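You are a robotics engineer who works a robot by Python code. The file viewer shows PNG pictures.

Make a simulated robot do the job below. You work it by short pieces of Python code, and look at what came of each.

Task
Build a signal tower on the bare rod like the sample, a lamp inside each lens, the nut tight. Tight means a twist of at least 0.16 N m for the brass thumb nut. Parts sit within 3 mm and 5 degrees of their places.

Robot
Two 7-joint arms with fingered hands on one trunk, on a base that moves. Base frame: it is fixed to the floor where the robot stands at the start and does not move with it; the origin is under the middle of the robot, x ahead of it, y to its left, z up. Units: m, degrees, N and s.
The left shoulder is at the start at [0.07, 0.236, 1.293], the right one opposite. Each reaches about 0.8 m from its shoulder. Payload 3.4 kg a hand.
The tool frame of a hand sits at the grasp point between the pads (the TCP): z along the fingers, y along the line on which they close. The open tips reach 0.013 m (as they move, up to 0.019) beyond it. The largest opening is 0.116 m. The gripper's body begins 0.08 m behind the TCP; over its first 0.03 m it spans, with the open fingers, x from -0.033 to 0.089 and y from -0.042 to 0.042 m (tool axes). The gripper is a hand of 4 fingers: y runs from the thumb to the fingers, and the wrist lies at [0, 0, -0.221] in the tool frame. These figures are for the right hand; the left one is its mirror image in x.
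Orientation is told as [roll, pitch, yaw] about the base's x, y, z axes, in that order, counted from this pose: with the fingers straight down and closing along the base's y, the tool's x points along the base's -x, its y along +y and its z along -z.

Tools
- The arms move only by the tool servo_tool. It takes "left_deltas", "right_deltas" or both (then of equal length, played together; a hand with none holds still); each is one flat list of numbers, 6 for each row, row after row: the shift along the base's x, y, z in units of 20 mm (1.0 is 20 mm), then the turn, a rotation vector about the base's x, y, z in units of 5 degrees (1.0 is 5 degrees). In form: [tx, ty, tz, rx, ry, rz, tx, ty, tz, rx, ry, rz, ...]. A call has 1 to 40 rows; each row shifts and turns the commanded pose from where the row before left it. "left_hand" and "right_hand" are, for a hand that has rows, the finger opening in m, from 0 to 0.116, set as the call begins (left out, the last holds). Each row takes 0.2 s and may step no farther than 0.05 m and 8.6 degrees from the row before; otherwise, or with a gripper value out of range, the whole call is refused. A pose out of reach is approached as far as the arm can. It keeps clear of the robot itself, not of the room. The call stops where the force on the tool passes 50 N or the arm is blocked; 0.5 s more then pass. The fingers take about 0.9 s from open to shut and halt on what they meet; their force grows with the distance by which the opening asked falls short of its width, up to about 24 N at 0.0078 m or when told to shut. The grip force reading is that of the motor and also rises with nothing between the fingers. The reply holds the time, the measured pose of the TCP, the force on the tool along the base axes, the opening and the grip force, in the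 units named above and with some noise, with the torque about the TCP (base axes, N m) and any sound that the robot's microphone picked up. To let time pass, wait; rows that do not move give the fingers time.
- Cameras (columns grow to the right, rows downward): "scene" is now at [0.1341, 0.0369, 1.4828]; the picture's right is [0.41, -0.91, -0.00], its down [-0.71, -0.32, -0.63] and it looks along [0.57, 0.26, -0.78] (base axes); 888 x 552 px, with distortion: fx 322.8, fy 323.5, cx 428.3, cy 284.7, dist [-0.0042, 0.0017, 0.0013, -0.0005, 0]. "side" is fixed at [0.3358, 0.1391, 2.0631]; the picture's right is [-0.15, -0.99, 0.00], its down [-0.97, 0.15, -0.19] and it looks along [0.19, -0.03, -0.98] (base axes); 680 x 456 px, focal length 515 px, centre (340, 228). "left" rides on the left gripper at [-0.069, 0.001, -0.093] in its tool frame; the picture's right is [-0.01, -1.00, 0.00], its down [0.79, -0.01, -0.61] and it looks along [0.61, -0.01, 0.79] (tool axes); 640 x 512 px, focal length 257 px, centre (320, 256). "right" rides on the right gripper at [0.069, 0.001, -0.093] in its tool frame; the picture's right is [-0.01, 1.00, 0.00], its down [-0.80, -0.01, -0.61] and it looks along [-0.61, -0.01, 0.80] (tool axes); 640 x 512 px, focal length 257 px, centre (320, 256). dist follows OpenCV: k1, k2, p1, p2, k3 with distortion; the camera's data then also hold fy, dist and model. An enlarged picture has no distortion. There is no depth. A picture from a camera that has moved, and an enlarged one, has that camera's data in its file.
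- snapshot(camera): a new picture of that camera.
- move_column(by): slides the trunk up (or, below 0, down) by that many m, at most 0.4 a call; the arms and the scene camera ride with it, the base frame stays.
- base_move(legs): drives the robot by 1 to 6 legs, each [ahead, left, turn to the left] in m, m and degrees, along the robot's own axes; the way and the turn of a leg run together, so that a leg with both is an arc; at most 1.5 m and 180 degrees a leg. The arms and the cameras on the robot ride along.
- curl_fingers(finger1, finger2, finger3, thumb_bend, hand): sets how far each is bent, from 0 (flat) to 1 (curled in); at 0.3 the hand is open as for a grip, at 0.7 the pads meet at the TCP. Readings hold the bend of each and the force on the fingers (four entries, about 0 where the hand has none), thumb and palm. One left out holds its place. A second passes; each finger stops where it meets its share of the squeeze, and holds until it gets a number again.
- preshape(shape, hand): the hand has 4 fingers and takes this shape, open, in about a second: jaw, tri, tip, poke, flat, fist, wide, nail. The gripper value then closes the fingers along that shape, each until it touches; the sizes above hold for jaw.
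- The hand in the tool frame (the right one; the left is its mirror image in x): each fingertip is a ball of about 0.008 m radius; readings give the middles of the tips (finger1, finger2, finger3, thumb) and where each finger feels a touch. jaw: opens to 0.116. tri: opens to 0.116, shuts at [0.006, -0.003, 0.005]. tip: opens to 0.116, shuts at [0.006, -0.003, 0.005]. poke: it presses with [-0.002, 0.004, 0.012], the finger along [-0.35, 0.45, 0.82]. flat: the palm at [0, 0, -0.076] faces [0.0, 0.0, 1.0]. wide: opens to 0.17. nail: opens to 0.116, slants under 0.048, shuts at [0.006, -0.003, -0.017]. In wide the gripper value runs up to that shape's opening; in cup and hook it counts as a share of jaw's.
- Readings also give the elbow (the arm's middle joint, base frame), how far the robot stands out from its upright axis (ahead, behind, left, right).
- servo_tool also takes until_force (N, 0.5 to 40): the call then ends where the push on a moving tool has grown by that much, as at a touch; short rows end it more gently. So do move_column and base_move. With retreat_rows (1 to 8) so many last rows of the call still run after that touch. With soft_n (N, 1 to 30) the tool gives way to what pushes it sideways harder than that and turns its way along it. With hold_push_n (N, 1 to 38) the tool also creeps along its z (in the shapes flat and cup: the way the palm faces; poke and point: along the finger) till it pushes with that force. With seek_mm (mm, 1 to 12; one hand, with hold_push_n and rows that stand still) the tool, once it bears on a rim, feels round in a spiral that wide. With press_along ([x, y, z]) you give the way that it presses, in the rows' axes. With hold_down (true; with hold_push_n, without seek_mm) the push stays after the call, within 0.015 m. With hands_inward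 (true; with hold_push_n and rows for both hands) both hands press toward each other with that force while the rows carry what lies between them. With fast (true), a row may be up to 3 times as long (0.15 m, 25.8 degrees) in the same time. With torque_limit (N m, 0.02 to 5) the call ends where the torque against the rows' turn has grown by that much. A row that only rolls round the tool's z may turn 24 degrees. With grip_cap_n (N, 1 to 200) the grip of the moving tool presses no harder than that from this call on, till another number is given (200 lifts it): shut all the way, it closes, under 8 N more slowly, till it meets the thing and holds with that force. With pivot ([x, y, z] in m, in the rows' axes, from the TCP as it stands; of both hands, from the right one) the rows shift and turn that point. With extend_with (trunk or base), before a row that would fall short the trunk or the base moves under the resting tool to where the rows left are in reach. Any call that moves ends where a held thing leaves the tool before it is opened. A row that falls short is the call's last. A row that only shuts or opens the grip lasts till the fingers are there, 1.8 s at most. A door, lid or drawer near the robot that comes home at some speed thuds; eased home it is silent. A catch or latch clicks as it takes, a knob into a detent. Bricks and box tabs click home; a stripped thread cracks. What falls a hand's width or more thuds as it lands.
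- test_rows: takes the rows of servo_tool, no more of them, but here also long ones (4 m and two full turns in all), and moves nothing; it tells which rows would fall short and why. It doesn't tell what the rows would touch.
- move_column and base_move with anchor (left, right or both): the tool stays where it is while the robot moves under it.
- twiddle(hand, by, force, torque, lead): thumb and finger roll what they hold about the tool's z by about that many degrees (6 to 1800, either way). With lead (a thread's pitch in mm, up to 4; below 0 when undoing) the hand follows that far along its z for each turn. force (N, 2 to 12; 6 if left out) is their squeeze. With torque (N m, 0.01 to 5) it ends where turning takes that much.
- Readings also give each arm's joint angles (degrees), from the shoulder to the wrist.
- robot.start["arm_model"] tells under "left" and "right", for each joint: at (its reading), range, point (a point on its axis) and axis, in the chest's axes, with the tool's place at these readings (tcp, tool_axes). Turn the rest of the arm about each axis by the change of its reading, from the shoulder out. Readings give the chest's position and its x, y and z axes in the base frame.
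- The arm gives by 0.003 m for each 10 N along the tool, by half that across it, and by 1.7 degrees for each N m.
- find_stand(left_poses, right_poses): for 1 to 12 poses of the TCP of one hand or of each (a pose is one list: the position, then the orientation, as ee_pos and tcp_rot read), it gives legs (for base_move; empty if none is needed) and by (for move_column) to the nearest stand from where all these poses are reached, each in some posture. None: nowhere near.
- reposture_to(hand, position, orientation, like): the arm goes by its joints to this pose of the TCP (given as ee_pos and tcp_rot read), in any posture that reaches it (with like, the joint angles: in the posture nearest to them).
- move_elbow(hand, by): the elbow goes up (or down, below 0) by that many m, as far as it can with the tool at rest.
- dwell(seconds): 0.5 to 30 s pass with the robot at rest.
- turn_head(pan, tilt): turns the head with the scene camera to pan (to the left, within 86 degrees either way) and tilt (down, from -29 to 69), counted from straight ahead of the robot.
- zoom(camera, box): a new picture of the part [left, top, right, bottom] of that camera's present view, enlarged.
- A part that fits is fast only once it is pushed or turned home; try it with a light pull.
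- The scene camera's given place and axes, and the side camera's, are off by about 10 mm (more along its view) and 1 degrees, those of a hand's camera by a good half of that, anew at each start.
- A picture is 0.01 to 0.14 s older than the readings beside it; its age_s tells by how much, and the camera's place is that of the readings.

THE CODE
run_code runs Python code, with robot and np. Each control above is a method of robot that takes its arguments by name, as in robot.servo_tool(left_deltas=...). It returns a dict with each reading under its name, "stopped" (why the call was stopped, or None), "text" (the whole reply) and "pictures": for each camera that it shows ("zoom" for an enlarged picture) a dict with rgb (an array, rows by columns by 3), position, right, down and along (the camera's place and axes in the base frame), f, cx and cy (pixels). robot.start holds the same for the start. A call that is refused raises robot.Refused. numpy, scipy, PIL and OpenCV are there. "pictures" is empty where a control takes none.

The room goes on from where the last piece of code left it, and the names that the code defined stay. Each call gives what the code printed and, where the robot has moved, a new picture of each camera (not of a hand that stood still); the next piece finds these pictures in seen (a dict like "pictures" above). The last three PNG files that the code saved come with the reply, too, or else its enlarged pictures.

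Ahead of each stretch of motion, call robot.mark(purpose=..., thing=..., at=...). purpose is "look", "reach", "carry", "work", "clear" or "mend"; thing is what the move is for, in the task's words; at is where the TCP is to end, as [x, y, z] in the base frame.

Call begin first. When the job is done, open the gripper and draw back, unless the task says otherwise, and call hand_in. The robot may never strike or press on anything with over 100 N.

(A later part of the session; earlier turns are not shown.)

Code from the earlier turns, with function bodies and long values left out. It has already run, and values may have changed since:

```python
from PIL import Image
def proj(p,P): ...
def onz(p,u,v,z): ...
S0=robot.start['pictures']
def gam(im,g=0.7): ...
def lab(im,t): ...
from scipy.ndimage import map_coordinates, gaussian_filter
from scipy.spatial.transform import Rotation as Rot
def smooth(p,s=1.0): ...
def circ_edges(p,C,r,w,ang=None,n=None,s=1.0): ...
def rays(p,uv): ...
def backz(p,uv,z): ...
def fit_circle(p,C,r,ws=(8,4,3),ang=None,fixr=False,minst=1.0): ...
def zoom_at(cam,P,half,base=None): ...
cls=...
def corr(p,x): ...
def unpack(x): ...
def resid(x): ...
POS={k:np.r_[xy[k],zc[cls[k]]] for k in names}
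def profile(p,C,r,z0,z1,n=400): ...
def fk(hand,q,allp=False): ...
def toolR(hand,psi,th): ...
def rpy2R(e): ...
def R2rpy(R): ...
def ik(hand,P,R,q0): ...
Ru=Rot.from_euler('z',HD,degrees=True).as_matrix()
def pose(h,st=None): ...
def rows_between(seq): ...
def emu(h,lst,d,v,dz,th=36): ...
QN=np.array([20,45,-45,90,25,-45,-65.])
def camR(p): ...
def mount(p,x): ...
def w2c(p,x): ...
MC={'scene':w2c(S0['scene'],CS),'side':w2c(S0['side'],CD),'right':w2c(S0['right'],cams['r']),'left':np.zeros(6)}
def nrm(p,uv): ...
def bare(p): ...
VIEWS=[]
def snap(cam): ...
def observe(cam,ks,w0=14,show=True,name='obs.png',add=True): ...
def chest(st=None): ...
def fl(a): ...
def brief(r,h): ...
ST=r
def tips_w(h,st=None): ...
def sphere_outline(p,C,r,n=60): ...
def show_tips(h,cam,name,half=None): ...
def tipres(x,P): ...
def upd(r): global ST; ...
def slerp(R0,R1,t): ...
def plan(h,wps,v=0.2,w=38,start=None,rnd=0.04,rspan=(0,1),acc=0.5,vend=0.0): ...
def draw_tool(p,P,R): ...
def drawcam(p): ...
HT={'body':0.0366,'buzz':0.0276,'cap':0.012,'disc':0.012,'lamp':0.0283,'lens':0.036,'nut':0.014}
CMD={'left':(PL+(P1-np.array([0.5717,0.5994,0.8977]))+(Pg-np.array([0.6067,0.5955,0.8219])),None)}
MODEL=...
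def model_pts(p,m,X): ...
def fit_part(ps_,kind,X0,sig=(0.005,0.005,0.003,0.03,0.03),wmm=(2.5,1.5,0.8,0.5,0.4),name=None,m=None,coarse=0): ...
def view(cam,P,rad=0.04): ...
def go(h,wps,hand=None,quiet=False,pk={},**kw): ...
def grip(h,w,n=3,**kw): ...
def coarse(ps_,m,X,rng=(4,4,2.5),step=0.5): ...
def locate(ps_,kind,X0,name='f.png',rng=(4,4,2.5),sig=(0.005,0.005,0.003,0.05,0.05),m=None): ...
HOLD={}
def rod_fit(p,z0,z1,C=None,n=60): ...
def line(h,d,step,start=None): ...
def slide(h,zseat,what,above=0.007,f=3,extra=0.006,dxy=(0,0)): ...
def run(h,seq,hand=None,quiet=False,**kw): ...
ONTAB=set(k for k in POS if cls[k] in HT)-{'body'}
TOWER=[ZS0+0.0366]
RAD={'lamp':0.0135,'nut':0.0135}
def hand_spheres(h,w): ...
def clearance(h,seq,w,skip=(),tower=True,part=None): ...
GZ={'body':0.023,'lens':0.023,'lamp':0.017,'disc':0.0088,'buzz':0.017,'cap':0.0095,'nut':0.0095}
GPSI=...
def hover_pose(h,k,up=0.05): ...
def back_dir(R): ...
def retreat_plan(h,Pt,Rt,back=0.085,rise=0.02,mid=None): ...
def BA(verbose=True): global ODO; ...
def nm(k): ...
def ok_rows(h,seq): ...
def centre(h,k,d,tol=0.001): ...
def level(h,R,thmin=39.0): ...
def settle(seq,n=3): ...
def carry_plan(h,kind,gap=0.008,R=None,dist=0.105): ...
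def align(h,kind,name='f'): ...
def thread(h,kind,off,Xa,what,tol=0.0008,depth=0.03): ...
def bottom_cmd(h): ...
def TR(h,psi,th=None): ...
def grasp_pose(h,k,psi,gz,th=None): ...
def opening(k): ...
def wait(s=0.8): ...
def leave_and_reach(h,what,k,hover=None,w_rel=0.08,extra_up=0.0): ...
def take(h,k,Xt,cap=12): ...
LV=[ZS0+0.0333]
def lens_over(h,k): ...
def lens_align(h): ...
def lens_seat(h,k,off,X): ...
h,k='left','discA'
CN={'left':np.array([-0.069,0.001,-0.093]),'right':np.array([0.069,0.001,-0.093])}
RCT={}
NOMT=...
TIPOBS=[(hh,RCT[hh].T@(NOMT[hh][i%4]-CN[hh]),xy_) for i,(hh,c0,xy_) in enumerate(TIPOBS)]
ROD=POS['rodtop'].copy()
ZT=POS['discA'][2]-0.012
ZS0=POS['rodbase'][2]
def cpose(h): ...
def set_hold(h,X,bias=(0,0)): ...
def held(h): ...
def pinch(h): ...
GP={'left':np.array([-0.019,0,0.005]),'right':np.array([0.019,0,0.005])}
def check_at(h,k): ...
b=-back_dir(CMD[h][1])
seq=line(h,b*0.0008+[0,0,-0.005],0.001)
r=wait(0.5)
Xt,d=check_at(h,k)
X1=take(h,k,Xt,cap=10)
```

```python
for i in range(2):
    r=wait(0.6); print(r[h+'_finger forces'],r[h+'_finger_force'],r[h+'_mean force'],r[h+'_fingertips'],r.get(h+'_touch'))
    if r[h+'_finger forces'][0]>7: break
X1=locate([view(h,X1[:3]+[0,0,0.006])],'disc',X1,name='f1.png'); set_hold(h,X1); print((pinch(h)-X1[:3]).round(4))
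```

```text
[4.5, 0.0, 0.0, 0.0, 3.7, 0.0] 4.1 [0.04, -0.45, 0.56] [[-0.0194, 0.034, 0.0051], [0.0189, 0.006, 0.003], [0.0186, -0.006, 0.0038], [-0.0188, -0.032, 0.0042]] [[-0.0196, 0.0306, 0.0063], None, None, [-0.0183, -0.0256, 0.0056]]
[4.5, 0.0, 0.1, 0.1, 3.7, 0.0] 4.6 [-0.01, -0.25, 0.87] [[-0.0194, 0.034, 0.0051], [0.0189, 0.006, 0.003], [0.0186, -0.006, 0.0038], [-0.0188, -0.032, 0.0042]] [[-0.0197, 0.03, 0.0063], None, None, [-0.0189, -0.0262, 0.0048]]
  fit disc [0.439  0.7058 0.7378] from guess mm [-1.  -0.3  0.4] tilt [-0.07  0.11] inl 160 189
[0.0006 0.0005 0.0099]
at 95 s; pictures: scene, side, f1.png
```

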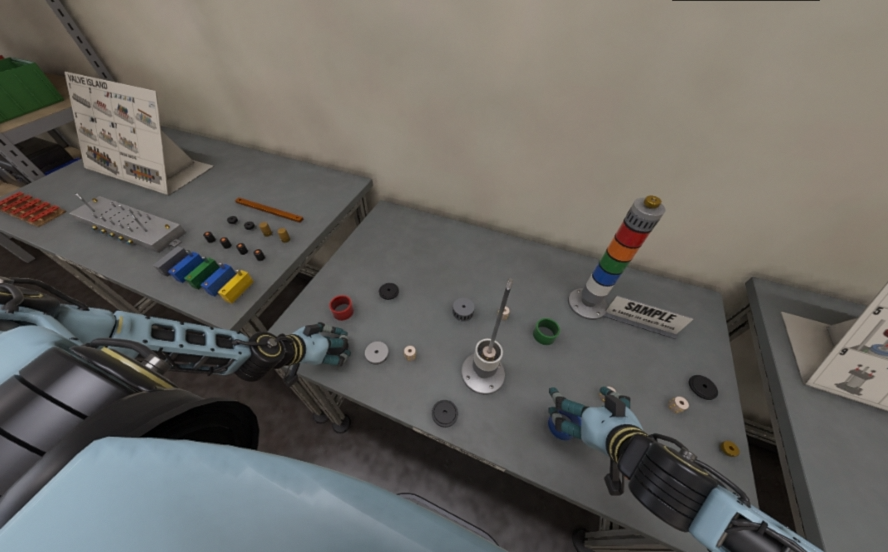

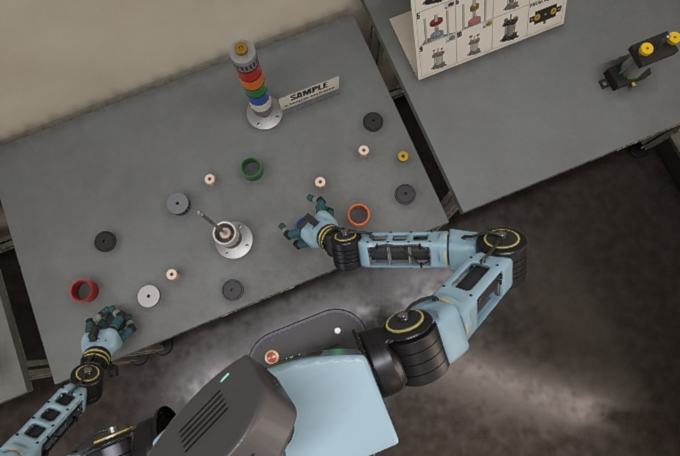

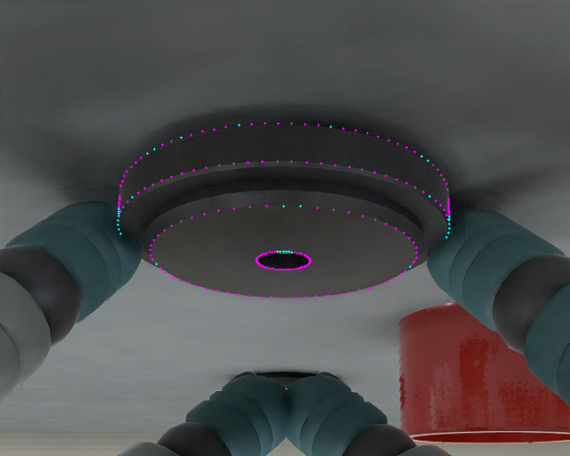

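```python
Pu=CMD[h][0]+[0,0,0.02]; robot.mark(purpose='carry',thing=nm(k),at=fl(Pu))
r=run(h,line(h,[0,0,0.02],0.007)); print(r[h+'_finger forces'],r[h+'_fingertips'],r.get(h+'_touch'))
Xh=held(h); X2=locate([view(h,Xh[:3]+[0,0,0.006])],'disc',Xh,name='f1.png')
```

```text
t 96.5 stop: None | P [0.4511, 0.7092, 0.7846] rpy [0.0, 42.9, -177.5] F [0.2, 0.2, -0.8] T [-0.03, 0.07, 0.0] w 0.0333 gf 4.9 q [0.3, 85.3, -60.5, 110.1, -37.3, -20.7, 24.2]
   err mm [ 0.6  1.2 -1.4] deg [-0.   0.1  0. ]
[3.9, 0.2, 0.0, 0.0, 3.9, 0.0] [[-0.0194, 0.034, 0.0051], [0.0189, 0.006, 0.003], [0.0186, -0.006, 0.0038], [-0.0188, -0.032, 0.0042]] [[-0.0192, 0.0277, 0.004], None, None, [-0.0174, -0.0255, 0.0052]]
  fit disc [0.4395 0.7076 0.7574] from guess mm [ 0.2  0.1 -0.1] tilt [ 0.13 -0.38] inl 158 183
at 97 s; pictures: scene, left, side, f1.png
```

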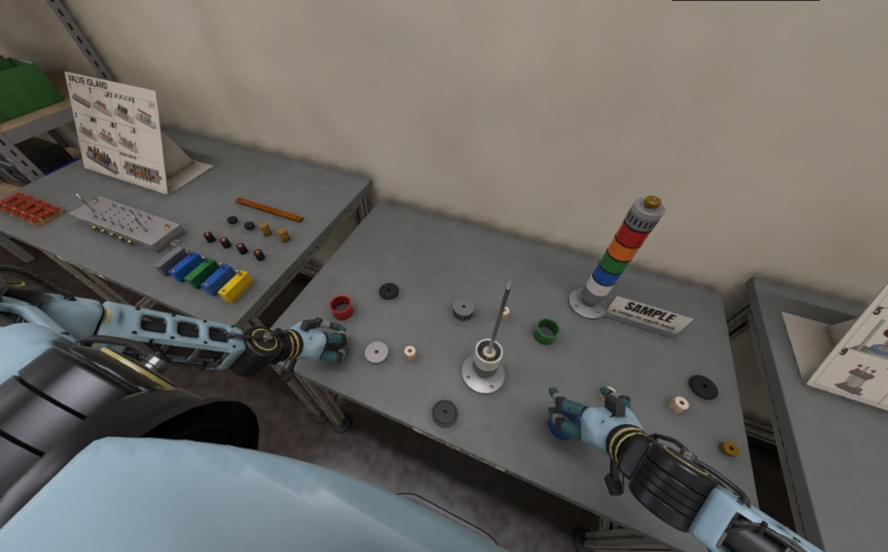

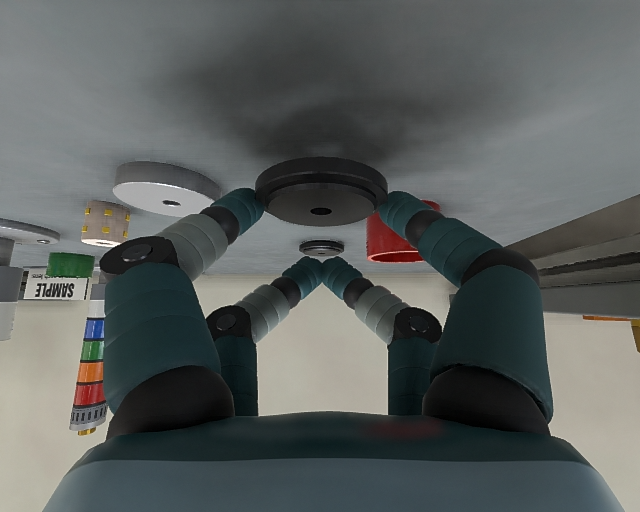

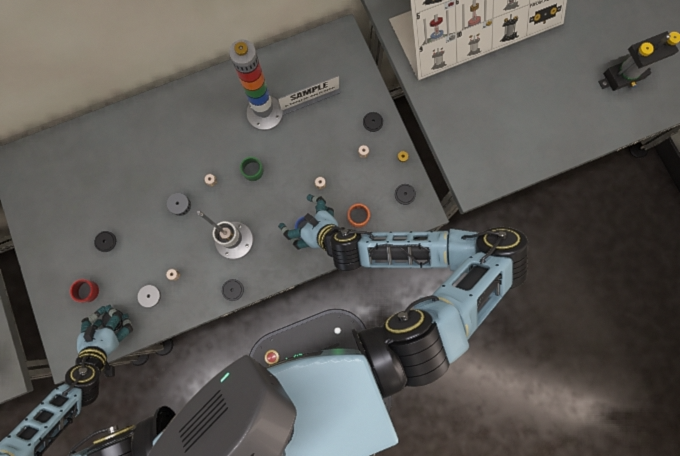

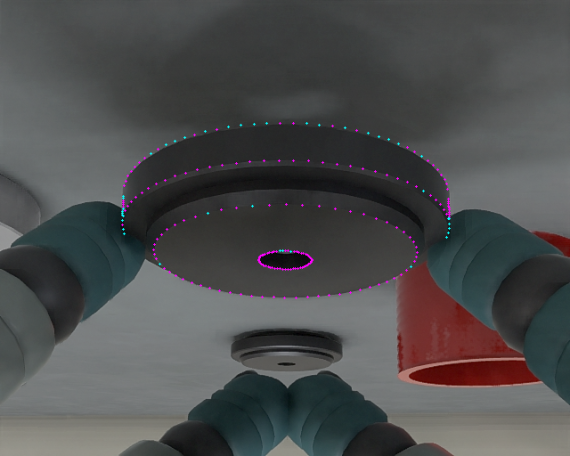

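```python
def rod_fit(p,z0,z1,C=None,n=80,r0=0.004):
    C=ROD[:2] if C is None else C
    o=np.array(p['position']); d=C-o[:2]; D=np.linalg.norm(d); d/=D; nl=np.array([-d[1],d[0]])
    ra=r0/np.sqrt(1-(r0/D)**2); dl=0.000025
    zs=np.linspace(z0,z1,n); lat=np.arange(-ra-0.005,ra+0.005,dl); im=smooth(p,0.8); H,W=im.shape[:2]
    Pn=np.concatenate([np.broadcast_to(C+np.outer(lat,nl),(n,len(lat),2)),np.broadcast_to(zs[:,None,None],(n,len(lat),1))],-1)
    uv=proj(p,Pn.reshape(-1,3)).reshape(n,len(lat),2); ok=((uv>2)&(uv<[W-2,H-2])).all((1,2))
    pr=np.stack([map_coordinates(im[...,c],[uv[...,1]-.5,uv[...,0]-.5],order=1,mode='nearest') for c in range(3)],-1)[ok]
    g=np.linalg.norm(pr[:,4:]-pr[:,:-4],axis=-1); lat=lat[2:-2]; g=g/(g.max(1,keepdims=True)+1e-6); G=g.mean(0)
    w0=int(2*ra/dl); best=None
    for w in range(int(w0*0.93),int(w0*1.05)):
        sc=np.minimum(G[:-w],G[w:])+0.3*(G[:-w]+G[w:]); i=sc.argmax()
        if best is None or sc[i]>best[0]: best=(sc[i],i,w)
    _,i,w=best; E=[]
    for j in(i,i+w):
        a=max(0,j-14); seg=g[:,a:j+15]; seg=np.maximum(seg-0.6*seg.max(1,keepdims=True),0)+1e-12
        E.append((seg*lat[a:a+seg.shape[1]]).sum(1)/seg.sum(1))
    mid=(E[0]+E[1])/2; rad=(E[1]-E[0])/2*r0/ra
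    return np.median(mid),np.median(rad),nl,np.std(mid),D
RN=0.00393
def align(h,kind,name='f'):
    Xh=held(h); rad=0.04 if kind not in RAD else 0.028
    Xa=locate([view(h,Xh[:3]+[0,0,HT[kind]/2],rad)],kind,Xh,name=name+'0.png',rng=(2.4,2.4,2))
    l1,r1,n1,s1,D=rod_fit(view(h,ROD-[0,0,0.04],0.022),ROD[2]-0.06,ROD[2]-0.02)
    ps_=view('scene',ROD,0.07); l2,r2,n2,s2,_=rod_fit(ps_,ROD[2]-0.11,ROD[2]-0.045)
    Xs=locate([ps_],kind,Xa,name=name+'1.png',sig=(0.003,0.003,0.001,0.01,0.01),rng=(2.4,2.4,0.5))
    da=Xa[:2]-ROD[:2]; o1=da@n1-l1; o2=(Xs[:2]-ROD[:2])@n2-l2; f1=np.array([n1[1],-n1[0]]); rg=da@f1-D*(RN/r1-1)
    sg=np.array([0.15,0.25,0.8,0.6]); A=np.array([n1,n2,f1,f1])/sg[:,None]; b=np.array([o1,o2,da@f1,rg])/sg; off=np.linalg.lstsq(A,b,rcond=None)[0]
    print('  rod lat hand %.2f r %.3f sd %.2f | scene %.2f r %.2f sd %.2f'%tuple(1000*np.array([l1,r1,s1,l2,r2,s2])))
    print('  offsets: hand lat %.2f range %.2f/%.2f scene lat %.2f ->'%(o1*1000,da@f1*1000,rg*1000,o2*1000),(off*1000).round(2),'resid',((A@off-b)*sg*1000).round(2),'gap %.1f'%((Xa[2]-ROD[2])*1000))
    set_hold(h,Xa); return off,Xa
def carry(h,k,gap=0.008):
    kind=cls[k]; seq=carry_plan(h,kind,gap)[:-3]
    robot.mark(purpose='carry',thing=nm(k),at=fl(seq[-1][0])); r=run(h,seq); wait(1.0); print('  forces',ST[h+'_finger forces'])
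    return align(h,kind)
set_hold(h,X2); off,Xa=carry(h,k)
```

```text
lean 42.5
  clear [('rod', 13), ('red', 40), ('cap', 42), ('lampA', 121)]
  test: left hand would fall short: row 10 (row 10: joint 4 at its end (1 is at the shoulder); short by 0.037 m and 3.0 degrees; another posture of the arm reaches the last pose; with extend_with the robot looks for a place from which the rows are in reach)
  clear [('rod', 13), ('red', 40), ('cap', 42), ('lampA', 121)]
  test: every row is in reach
t 99.5 stop: stopped in row 13 (left hand): the held thing left the tool; the commanded pose is now the measured one | P [0.5509, 0.5285, 1.0642] rpy [-0.3, 42.2, 158.3] F [-0.2, 0.0, -0.3] T [-0.03, -0.01, 0.01] w 0.0102 gf 0.1 q [-14.0, 138.5, 1.8, 141.4, 43.3, -10.8, -9.6]
   err mm [-56.4 145.1 -43.4] deg [0.37 0.13 8.  ]
  forces [0.0, 0.0, 0.0, 0.0, 0.0, 0.0]
  fit disc [0.5403 0.5335 1.0418] from guess mm [-0.   2.9  2.9] tilt [ 0.79 -0.36] inl 42 52
  fit disc [0.5427 0.5359 1.0423] from guess mm [2.4 2.4 0.5] tilt [ 0.79 -0.36] inl 0 0
  rod lat hand -0.32 r 3.981 sd 0.10 | scene 0.02 r 3.91 sd 0.05
  offsets: hand lat 52.70 range -147.10/-144.06 scene lat 157.02 -> [-56.49 146.48] resid [ 0.12 -0.81 -0.73 -3.78] gap -31.5
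at 101 s; pictures: scene, left, side, f0.png, f1.png
```

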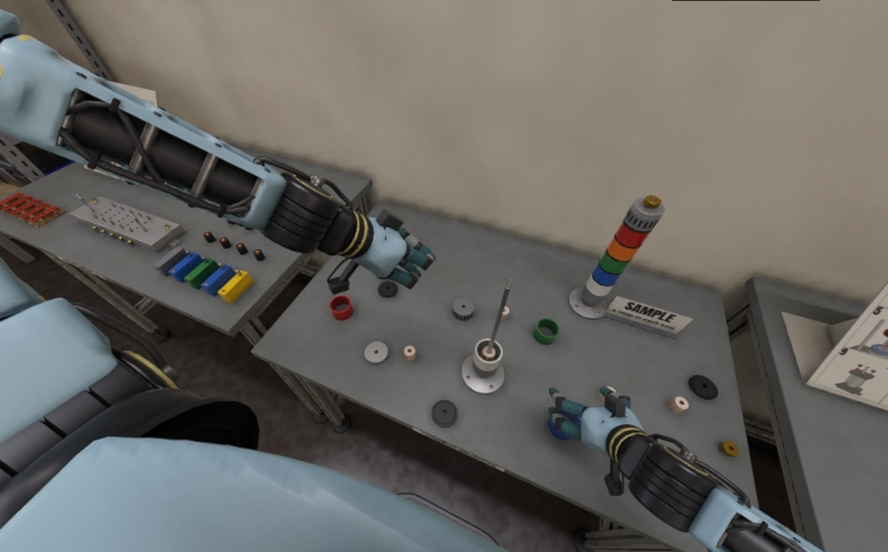

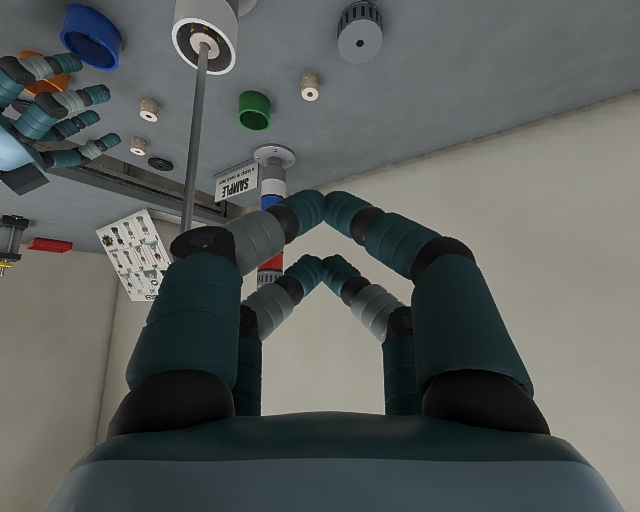

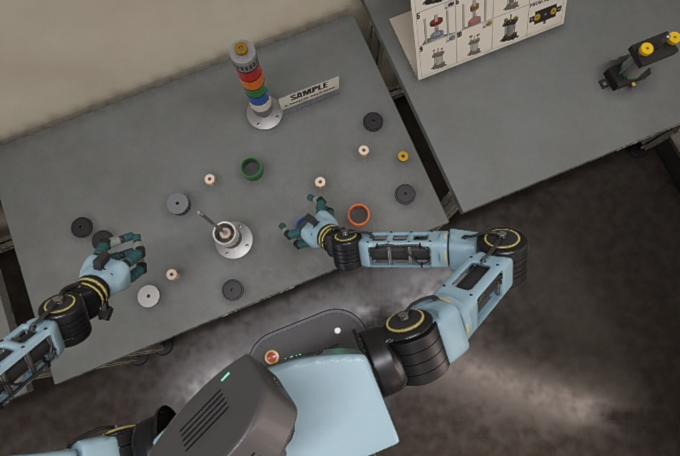

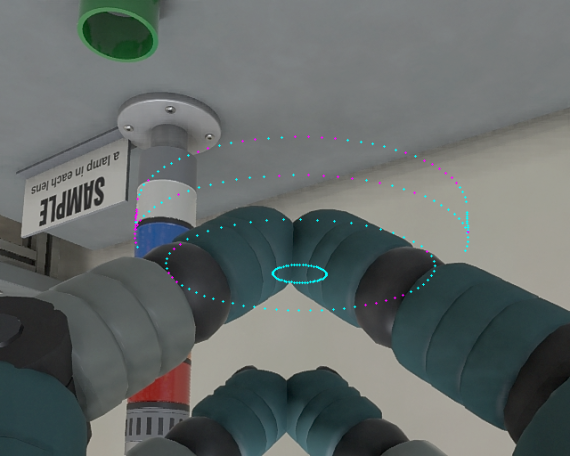

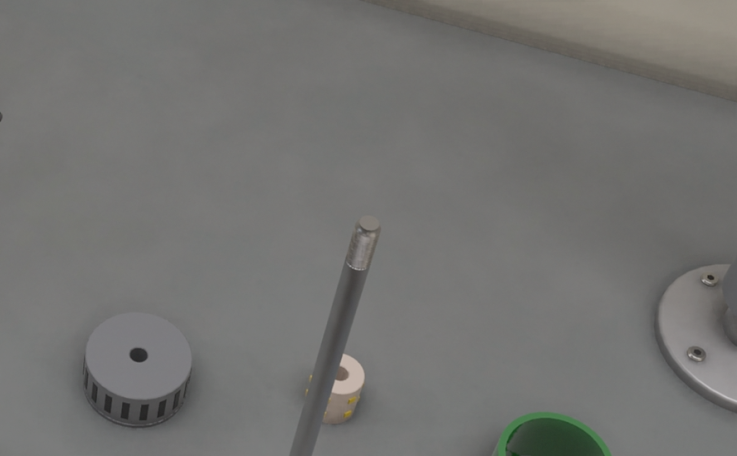

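```python
print([l for l in ST['text'].split('\n') if l.split(':')[0] not in ST or l.split(':')[0] not in robot.start])
b=mount(snap('side'),MC['side']); Pf=onz(b,82,227,ZT+0.012); print(Pf,Ru.T@(Pf-ROD))
POS['discA']=Pf.copy()
for V in VIEWS: V['obs'].pop('discA',None)
V=observe('side',['discA','discB','cap','lampA','buzz','discC','lampC'],w0=5,name='o1.png',add=False)
V=observe('scene',['red','discB','cap','lampA','buzz','discC'],w0=5,name='o2.png',add=False)
Image.fromarray(gam(view('side',Pf,0.09)['rgb'])).save('f0.png')
```

```text
['left_mean force: [0.13, 0.22, -0.16]', 'right_mean force: [0.23, -0.01, -0.16]']
[0.69363693 0.77360611 0.75029657] [ 0.17752314  0.35595654 -0.32291163]
discA [0.5 3.1] d 9.1 n 109 e 0.11 
discB [1.4 5.2] d 8.6 n 62 e 0.21 BAD
cap [-0.2 -0.3] d 9.7 n 120 e 0.10 
lampA [-0.2 -0.3] d 9.5 n 120 e 0.10 
buzz [-0.2 -0.3] d 9.5 n 120 e 0.10 
discC [-0.1 -0.4] d 9.2 n 120 e 0.01 
lampC [-0.2 -0.3] d 9.5 n 120 e 0.10 
red [0.1 0. ] d 55.7 n 120 e 0.11 
discB [3.5 6.1] d 9.1 n 120 e 0.11 
cap [0.1 0.2] d 9.5 n 120 e 0.10 
lampA [0.1 0.2] d 9.4 n 120 e 0.09 
buzz [0.1 0.2] d 9.4 n 120 e 0.11 
discC [0.1 0.1] d 9.3 n 120 e 0.08
at 101 s; pictures: o1.png, o2.png, f0.png
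```

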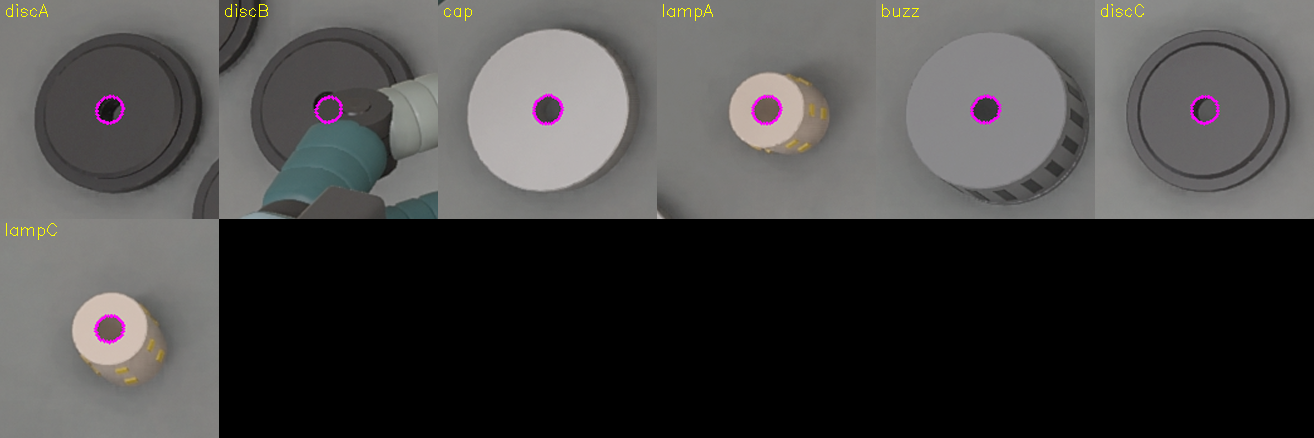

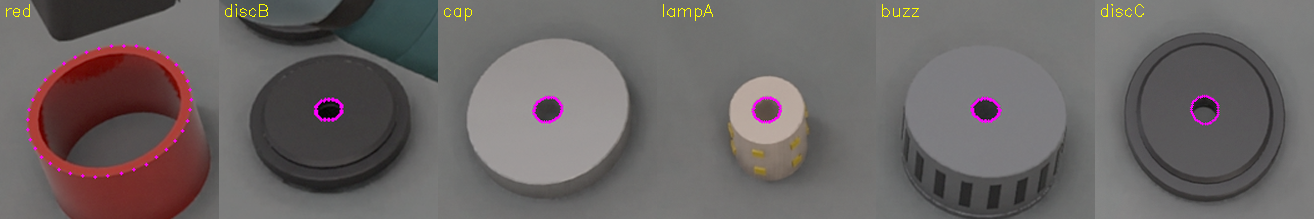

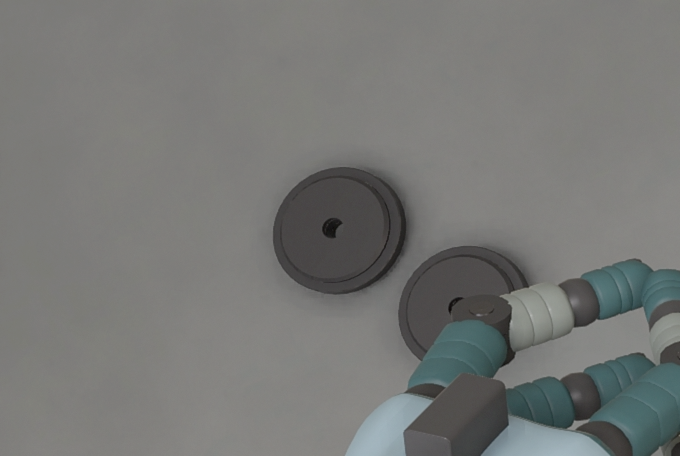

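```python
for V in VIEWS: V['obs'].pop('discB',None)
POS['discA'][:2]+=[0.0007,0.0034]; POS['discB'][:2]+=[0.0034,0.0059]; ONTAB.add('discA')
h,k='left','discA'; GPSI['discA']=12; GZ['disc']=0.010
Pg,Rg=grasp_pose(h,k,GPSI[k],GZ['disc']+0.003)
seq=plan(h,[(Pg+[0,0,0.06],None),(Pg,Rg)],start=CMD[h],v=0.16,acc=0.35,rspan=(0,0.75))
print(clearance(h,seq,0.08)); print(robot.test_rows(left_deltas=rows_between(seq))['text'])
cp,cR=chest()
for up in(0.1,0.16):
    PR=Pg+[0,0,up]
    qR,e,mg=ik(h,cR.T@(PR-cp),cR.T@Rg,QN); print(qR.round(0),e,mg)
    sq=[]
    for t in np.linspace(0,1,9):
        qq=np.array(ST['left_joint angles'])*(1-t)+qR*t; p,r_,pts=fk(h,qq,True); sq.append((cp+cR@p,cR@r_)); print(sq[-1][0].round(3),end=' ')
    clearance(h,sq,0.08)
```

```text
clear [('discA', 11), ('discB', 20), ('red', 34), ('rod', 88)]
0.011024984394500717
left hand would fall short: row 11, 12, 13, 14, 15, 16 (row 11: joint 1, 2 at its end (1 is at the shoulder); short by 0.027 m and 4.0 degrees; another posture of the arm reaches the last pose; with extend_with the robot looks for a place from which the rows are in reach)
left fingertips at the last pose, as now bent (base frame): [[0.696, 0.771, 0.752], [0.722, 0.784, 0.778], [0.717, 0.794, 0.778], [0.692, 0.782, 0.753]]
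[ 37.  48. -47.  75.  32. -44. -48.] 1.6830540691441283e-05 69.42496919932589
[0.551 0.526 1.066] [0.602 0.613 1.11 ] [0.624 0.704 1.132] [0.629 0.783 1.126] [0.629 0.841 1.091] [0.633 0.87  1.037] [0.648 0.867 0.974] [0.673 0.835 0.914] [0.704 0.781 0.868]   clear [('rod', 87), ('discA', 94), ('discB', 98), ('red', 109)]
[ 44.  55. -52.  83.  38. -50. -46.] 3.192640692468977e-05 61.22723271176896
[0.551 0.526 1.066] [0.597 0.613 1.109] [0.616 0.699 1.132] [0.62  0.774 1.13 ] [0.621 0.827 1.103] [0.627 0.853 1.059] [0.644 0.852 1.008] [0.671 0.826 0.962] [0.704 0.781 0.928]   clear [('rod', 87), ('discA', 153), ('discB', 156), ('red', 166)]
at 101 s; pictures: scene, side
```

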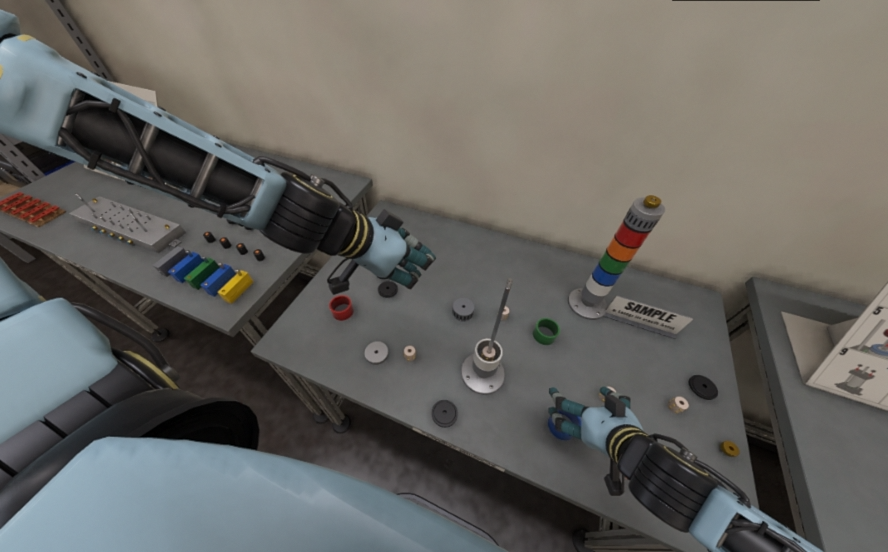

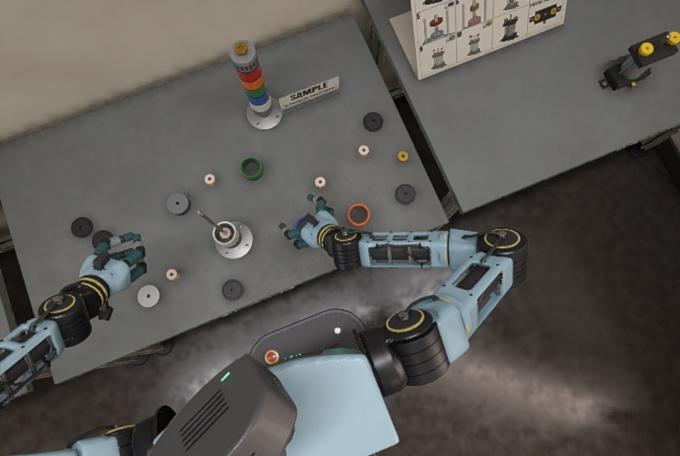

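```python
PR=Pg+[0,0,0.11]; qR,e,mg=ik(h,cR.T@(PR-cp),cR.T@Rg,QN)
robot.mark(purpose='mend',thing='black disc',at=fl(PR))
r=upd(robot.preshape(shape='nail',hand=h)); print(r[h+'_fingertips'],r[h+'_width'])
r=upd(robot.reposture_to(hand=h,position=fl(PR),orientation=fl(R2rpy(Rg)),like=fl(qR))); brief(r,h); CMD[h]=(PR,Rg)
P1=Pg+[0,0,0.03]; robot.mark(purpose='mend',thing='black disc',at=fl(P1))
r=go(h,[(P1,None)],hand=0.066,pk=dict(v=0.1,acc=0.3),grip_cap_n=200); r=wait(0.5); print(r[h+'_fingertips'],r[h+'_width'],r[h+'_bend'])
Xt,d=check_at(h,k)
Image.fromarray(np.vstack([show_tips('left',c,'') for c in('left','scene','side')])).save('t.png')
```

```text
[[-0.0184, 0.062, 0.0068], [0.0185, 0.0621, 0.0063], [0.0192, -0.061, 0.0071], [-0.0181, -0.0617, 0.0056]] 0.1155
t 104.1 stop: None | P [0.7052, 0.782, 0.8772] rpy [0.3, 43.0, -155.4] F [-0.7, 0.6, 0.6] T [-0.01, 0.03, -0.05] w 0.115 gf 0.0 q [36.6, 49.5, -46.3, 77.1, 32.3, -45.5, -48.2]
t 106.1 stop: None | P [0.7036, 0.7818, 0.7973] rpy [0.3, 43.0, -155.4] F [-0.1, -0.2, -0.6] T [0.01, -0.01, 0.0] w 0.0661 gf 0.0 q [34.9, 40.8, -48.4, 61.0, 27.7, -33.7, -48.9]
   err mm [-0.3  0.4 -0.6] deg [-0.2  -0.09 -0.1 ]
[[-0.019, 0.0409, -0.001], [0.0198, 0.0416, -0.0008], [0.0185, -0.0413, -0.001], [-0.0172, -0.0414, -0.0011]] 0.0661 [0.48, 0.47, 0.48, 0.48]
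  fit disc [0.6946 0.778  0.7383] from guess mm [ 0.2  1.  -0. ] tilt [-0.02  0.06] inl 167 188
  pinch-part: ahead 0.2 left -0.5 up 41.7
at 107 s; pictures: scene, left, side, f0.png, t.png
```

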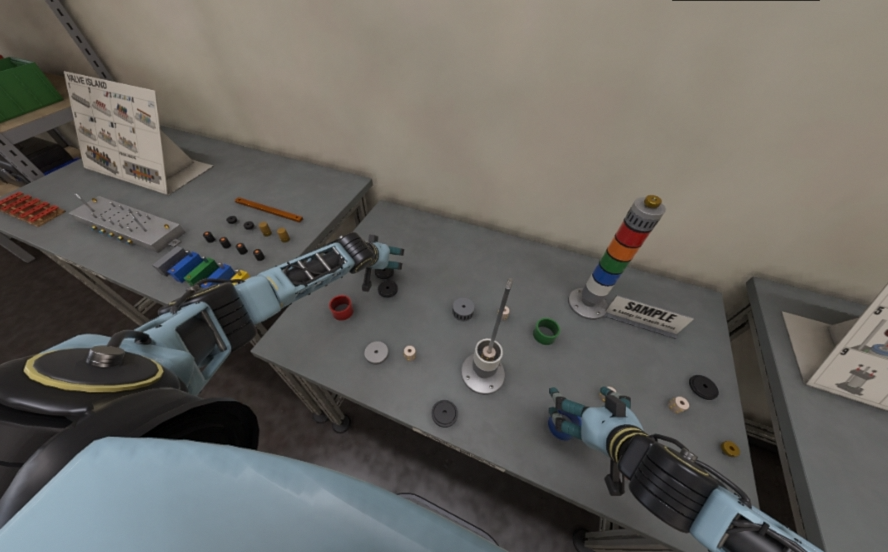

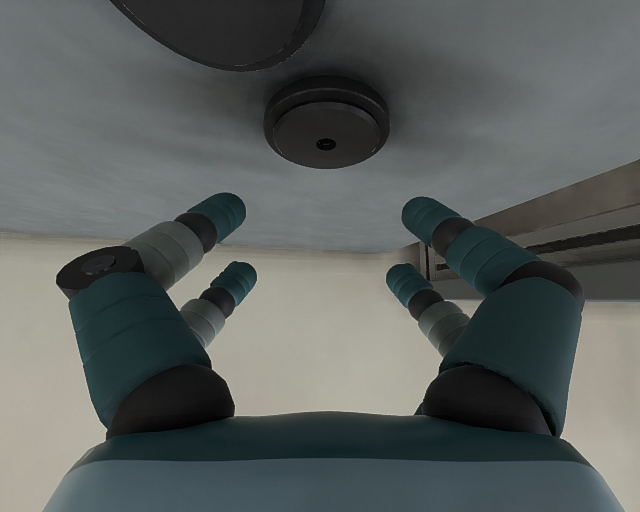

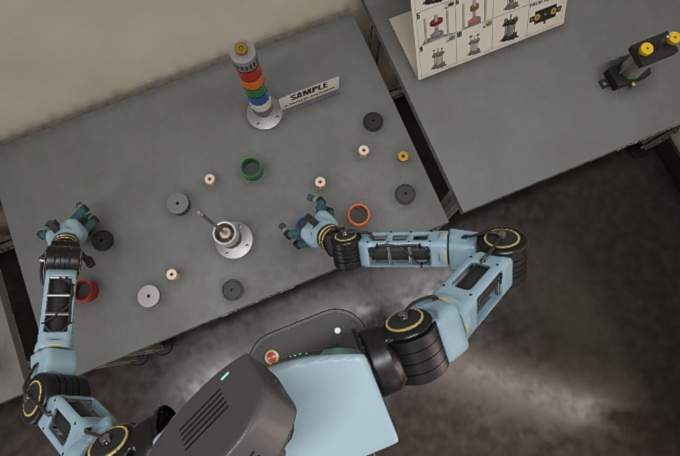

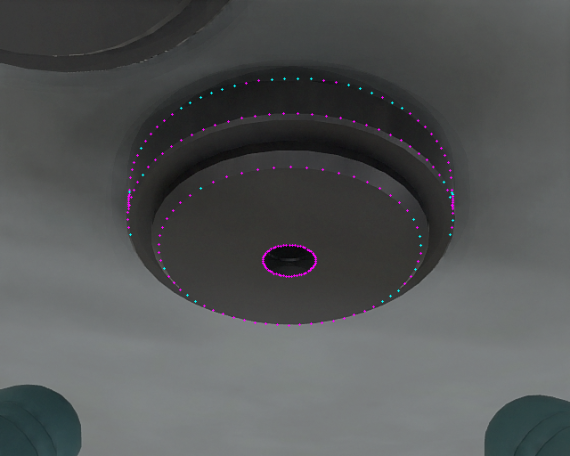

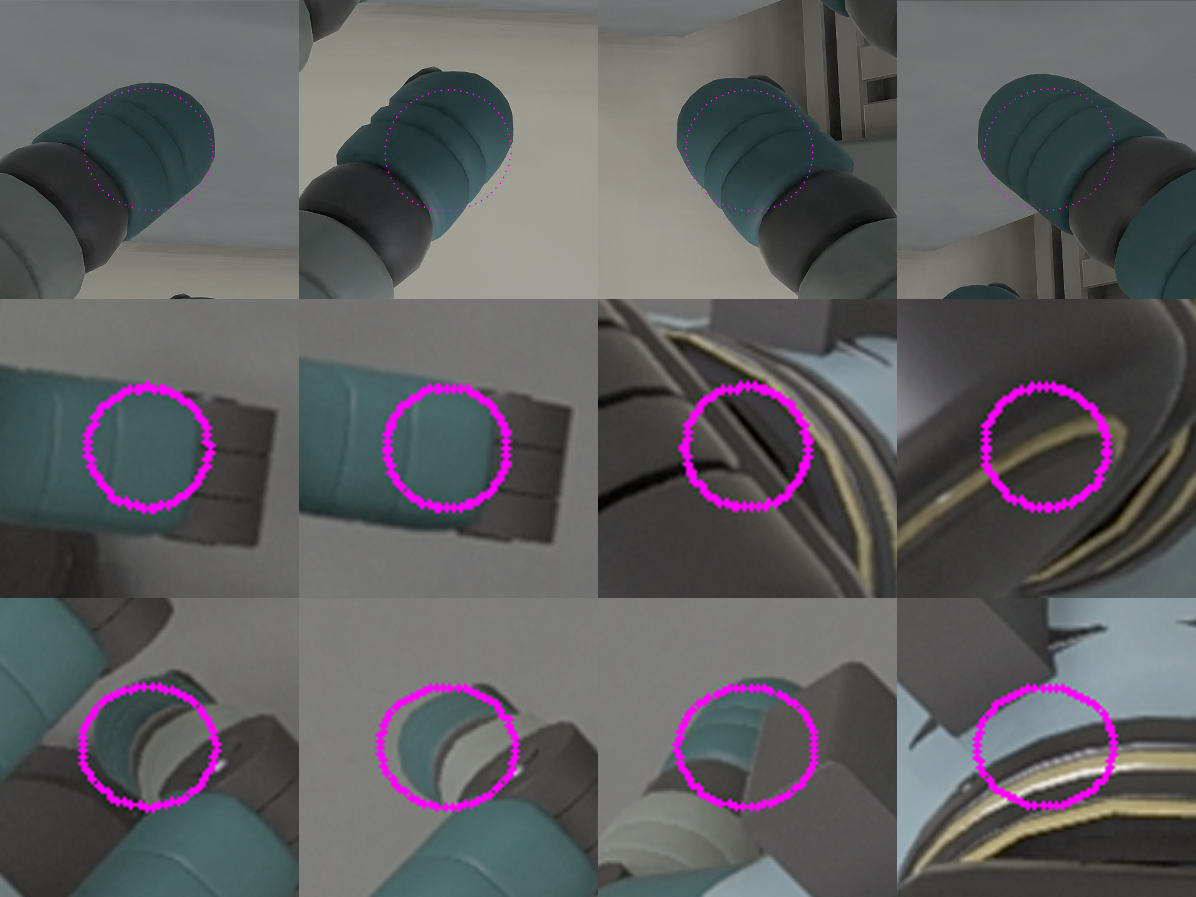

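```python
GN=np.array([-0.019,0,-0.0035])
P,R=cpose(h); R2=TR(h,GPSI[k],44); Pn=Xt[:3]+(CMD[h][0]-P)*0.5+[0,0,0.013]-R2@GN
robot.mark(purpose='mend',thing='black disc',at=fl(Pn-[0,0,0.004]))
r=go(h,[(Pn+[0,0,0.012],None),(Pn,R2)],hand=0.062,pk=dict(v=0.06,acc=0.2,rspan=(0,0.7)))
r=run(h,line(h,[0,0,-0.009],0.001),until_force=3)
def rel(h,kind,X0):
    X=locate([view(h,X0[:3]+[0,0,HT[kind]/2])],kind,X0,name='f0.png',rng=(3,3,2.5)); P,R=cpose(h); d=pinch(h)-X[:3]; b=-back_dir(R)
    print('  pinch-part: ahead %.2f left %.2f up %.2f'%(d@b*1000,d@np.cross([0,0,1],b)*1000,d[2]*1000),'in tool',(R.T@(X[:3]-P)*1000).round(2))
    print('  ',ST[h+'_fingertips'],ST[h+'_finger forces'],ST.get(h+'_touch'),ST[h+'_wrist_force']); return X,d
X,d=rel(h,'disc',Xt)
```

```text
t 108.3 stop: None | P [0.7086, 0.7851, 0.7614] rpy [0.0, 44.0, -155.4] F [0.2, -0.6, -0.1] T [0.02, 0.01, 0.0] w 0.0619 gf 0.1 q [36.2, 34.6, -49.4, 48.7, 25.8, -25.9, -50.2]
   err mm [-0.3  0.7 -1.2] deg [0.  0.  0.1]
t 110.1 stop: stopped in row 6 (left hand): the force on the tool changed by as much as was asked; the commanded pose now lies on the row's line, as far along as the tool got | P [0.7096, 0.7836, 0.7598] rpy [0.1, 44.0, -155.4] F [-0.1, -0.2, 1.4] T [-0.02, 0.0, -0.01] w 0.0619 gf 0.0 q [36.5, 34.0, -49.6, 47.6, 25.9, -25.5, -50.5]
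   err mm [ 0.7 -0.8  6.2] deg [-0.07 -0.03  0.03]
  fit disc [0.6927 0.7788 0.7387] from guess mm [-1.9  0.7  0.4] tilt [-0.15  0.47] inl 181 201
  pinch-part: ahead -0.60 left -1.78 up 11.16 in tool [-26.    -1.81   3.06]
   [[-0.0194, 0.039, -0.0057], [0.019, 0.0391, -0.0042], [0.0187, -0.0387, -0.0038], [-0.018, -0.039, -0.0051]] [0.6, 0.1, 0.0, 0.1, 0.0, 0.0] [[-0.0223, 0.0411, 0.0051], None, None, None] [-0.1, -0.2, 1.4]
at 110 s; pictures: scene, left, side, f0.png
```

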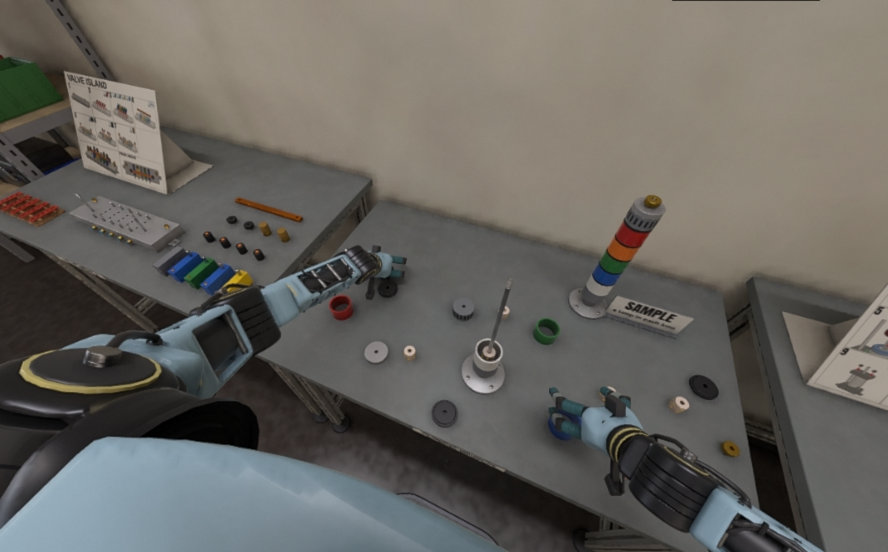

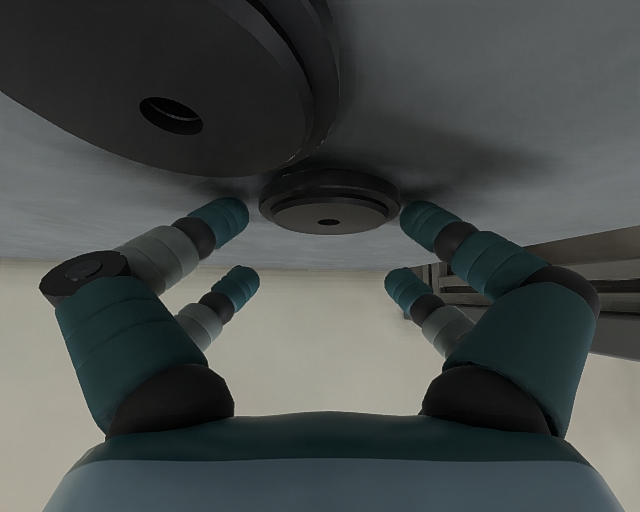

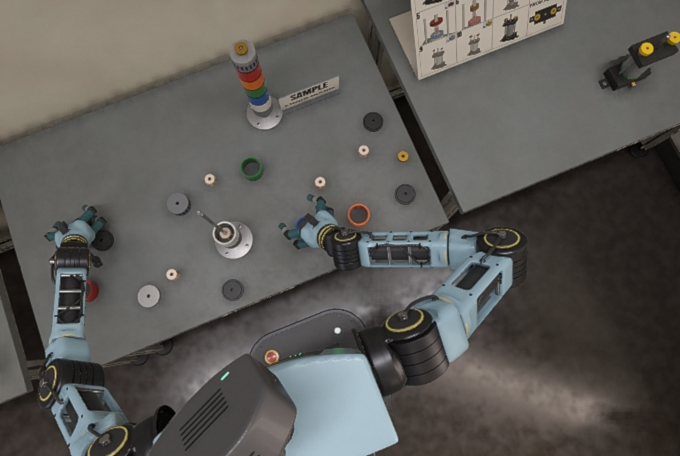

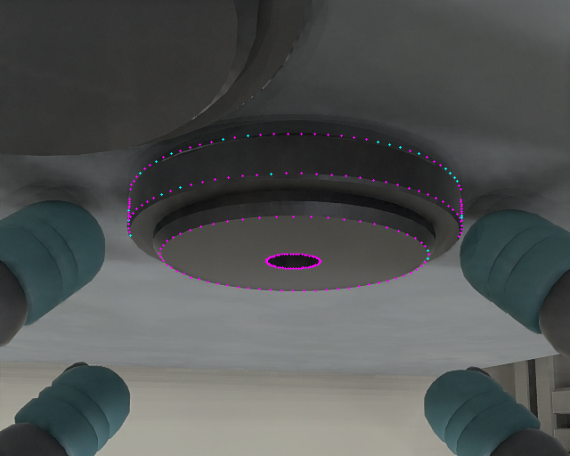

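```python
robot.mark(purpose='mend',thing='black disc',at=fl(CMD[h][0]))
r=grip(h,0.0,n=1,grip_cap_n=10,quiet=True); X,d=rel(h,'disc',X)
for i in range(4):
    r=wait(0.7); X,d=rel(h,'disc',X)
    if r[h+'_finger forces'][0]>7: break
```

```text
tips [[-0.0191, 0.0328, -0.0108], [0.0192, 0.024, -0.0158], [0.0195, -0.026, -0.0161], [-0.0183, -0.0321, -0.0106]] [0.4, 0.1, 0.1, 0.0, 0.3, 0.1]
  fit disc [0.6937 0.7755 0.7375] from guess mm [ 1.1 -3.3 -1.2] tilt [-0.09  0.23] inl 173 196
  pinch-part: ahead -3.78 left -0.38 up 15.50 in tool [-26.75  -0.03   3.08]
   [[-0.0191, 0.0328, -0.0108], [0.0192, 0.024, -0.0158], [0.0195, -0.026, -0.0161], [-0.0183, -0.0321, -0.0106]] [0.4, 0.1, 0.1, 0.0, 0.3, 0.1] None [-0.3, -0.7, 0.3]
  fit disc [0.694  0.7754 0.7376] from guess mm [ 0.3 -0.   0.1] tilt [-0.11  0.17] inl 180 195
  pinch-part: ahead -3.72 left 0.07 up 15.27 in tool [-26.59   0.06   3.12]
   [[-0.019, 0.0321, -0.0103], [0.0191, 0.017, -0.0165], [0.0196, -0.0168, -0.0175], [-0.0183, -0.0321, -0.0106]] [0.2, 0.1, 0.0, 0.0, 0.3, 0.0] [None, None, None, [-0.0214, -0.0272, -0.0076]] [0.6, -0.3, 1.9]
  fit disc [0.6939 0.7754 0.7377] from guess mm [-0.1 -0.   0. ] tilt [-0.1   0.23] inl 182 196
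  pinch-part: ahead -3.60 left 0.03 up 15.24 in tool [-26.65   0.03   3.01]
   [[-0.019, 0.0321, -0.0103], [0.019, 0.0071, -0.017], [0.0189, -0.0076, -0.0177], [-0.0183, -0.0321, -0.0106]] [0.2, 0.0, 0.0, 0.0, 0.3, 0.1] [None, None, None, [-0.0223, -0.0274, -0.007]] [0.0, 0.1, -0.1]
  fit disc [0.6926 0.776  0.7383] from guess mm [-1.2  0.6  0.7] tilt [-0.    0.25] inl 169 182
  pinch-part: ahead -4.91 left 1.05 up 17.78 in tool [-27.47   0.31   3.25]
   [[-0.0187, 0.0269, -0.0128], [0.0183, 0.0061, -0.0182], [0.0183, -0.0059, -0.0181], [-0.0186, -0.0284, -0.0131]] [3.0, 0.1, 0.0, 0.1, 2.5, 0.0] [[-0.023, 0.0267, -0.0062], None, None, [-0.0239, -0.0259, -0.0058]] [0.9, -0.3, 2.7]
  fit disc [0.6922 0.776  0.7385] from guess mm [-0.4 -0.1  0.1] tilt [0.   0.28] inl 167 184
  pinch-part: ahead -4.96 left 0.47 up 17.40 in tool [-27.27   0.12   2.51]
   [[-0.0187, 0.0269, -0.0128], [0.0183, 0.0061, -0.0182], [0.0183, -0.0059, -0.0181], [-0.0188, -0.0276, -0.0141]] [4.0, 0.0, 0.1, 0.0, 3.5, 0.0] [[-0.0234, 0.0261, -0.0064], None, None, [-0.0224, -0.0265, -0.0058]] [0.3, 0.3, 1.6]
at 114 s; pictures: scene, left, side, f0.png
```

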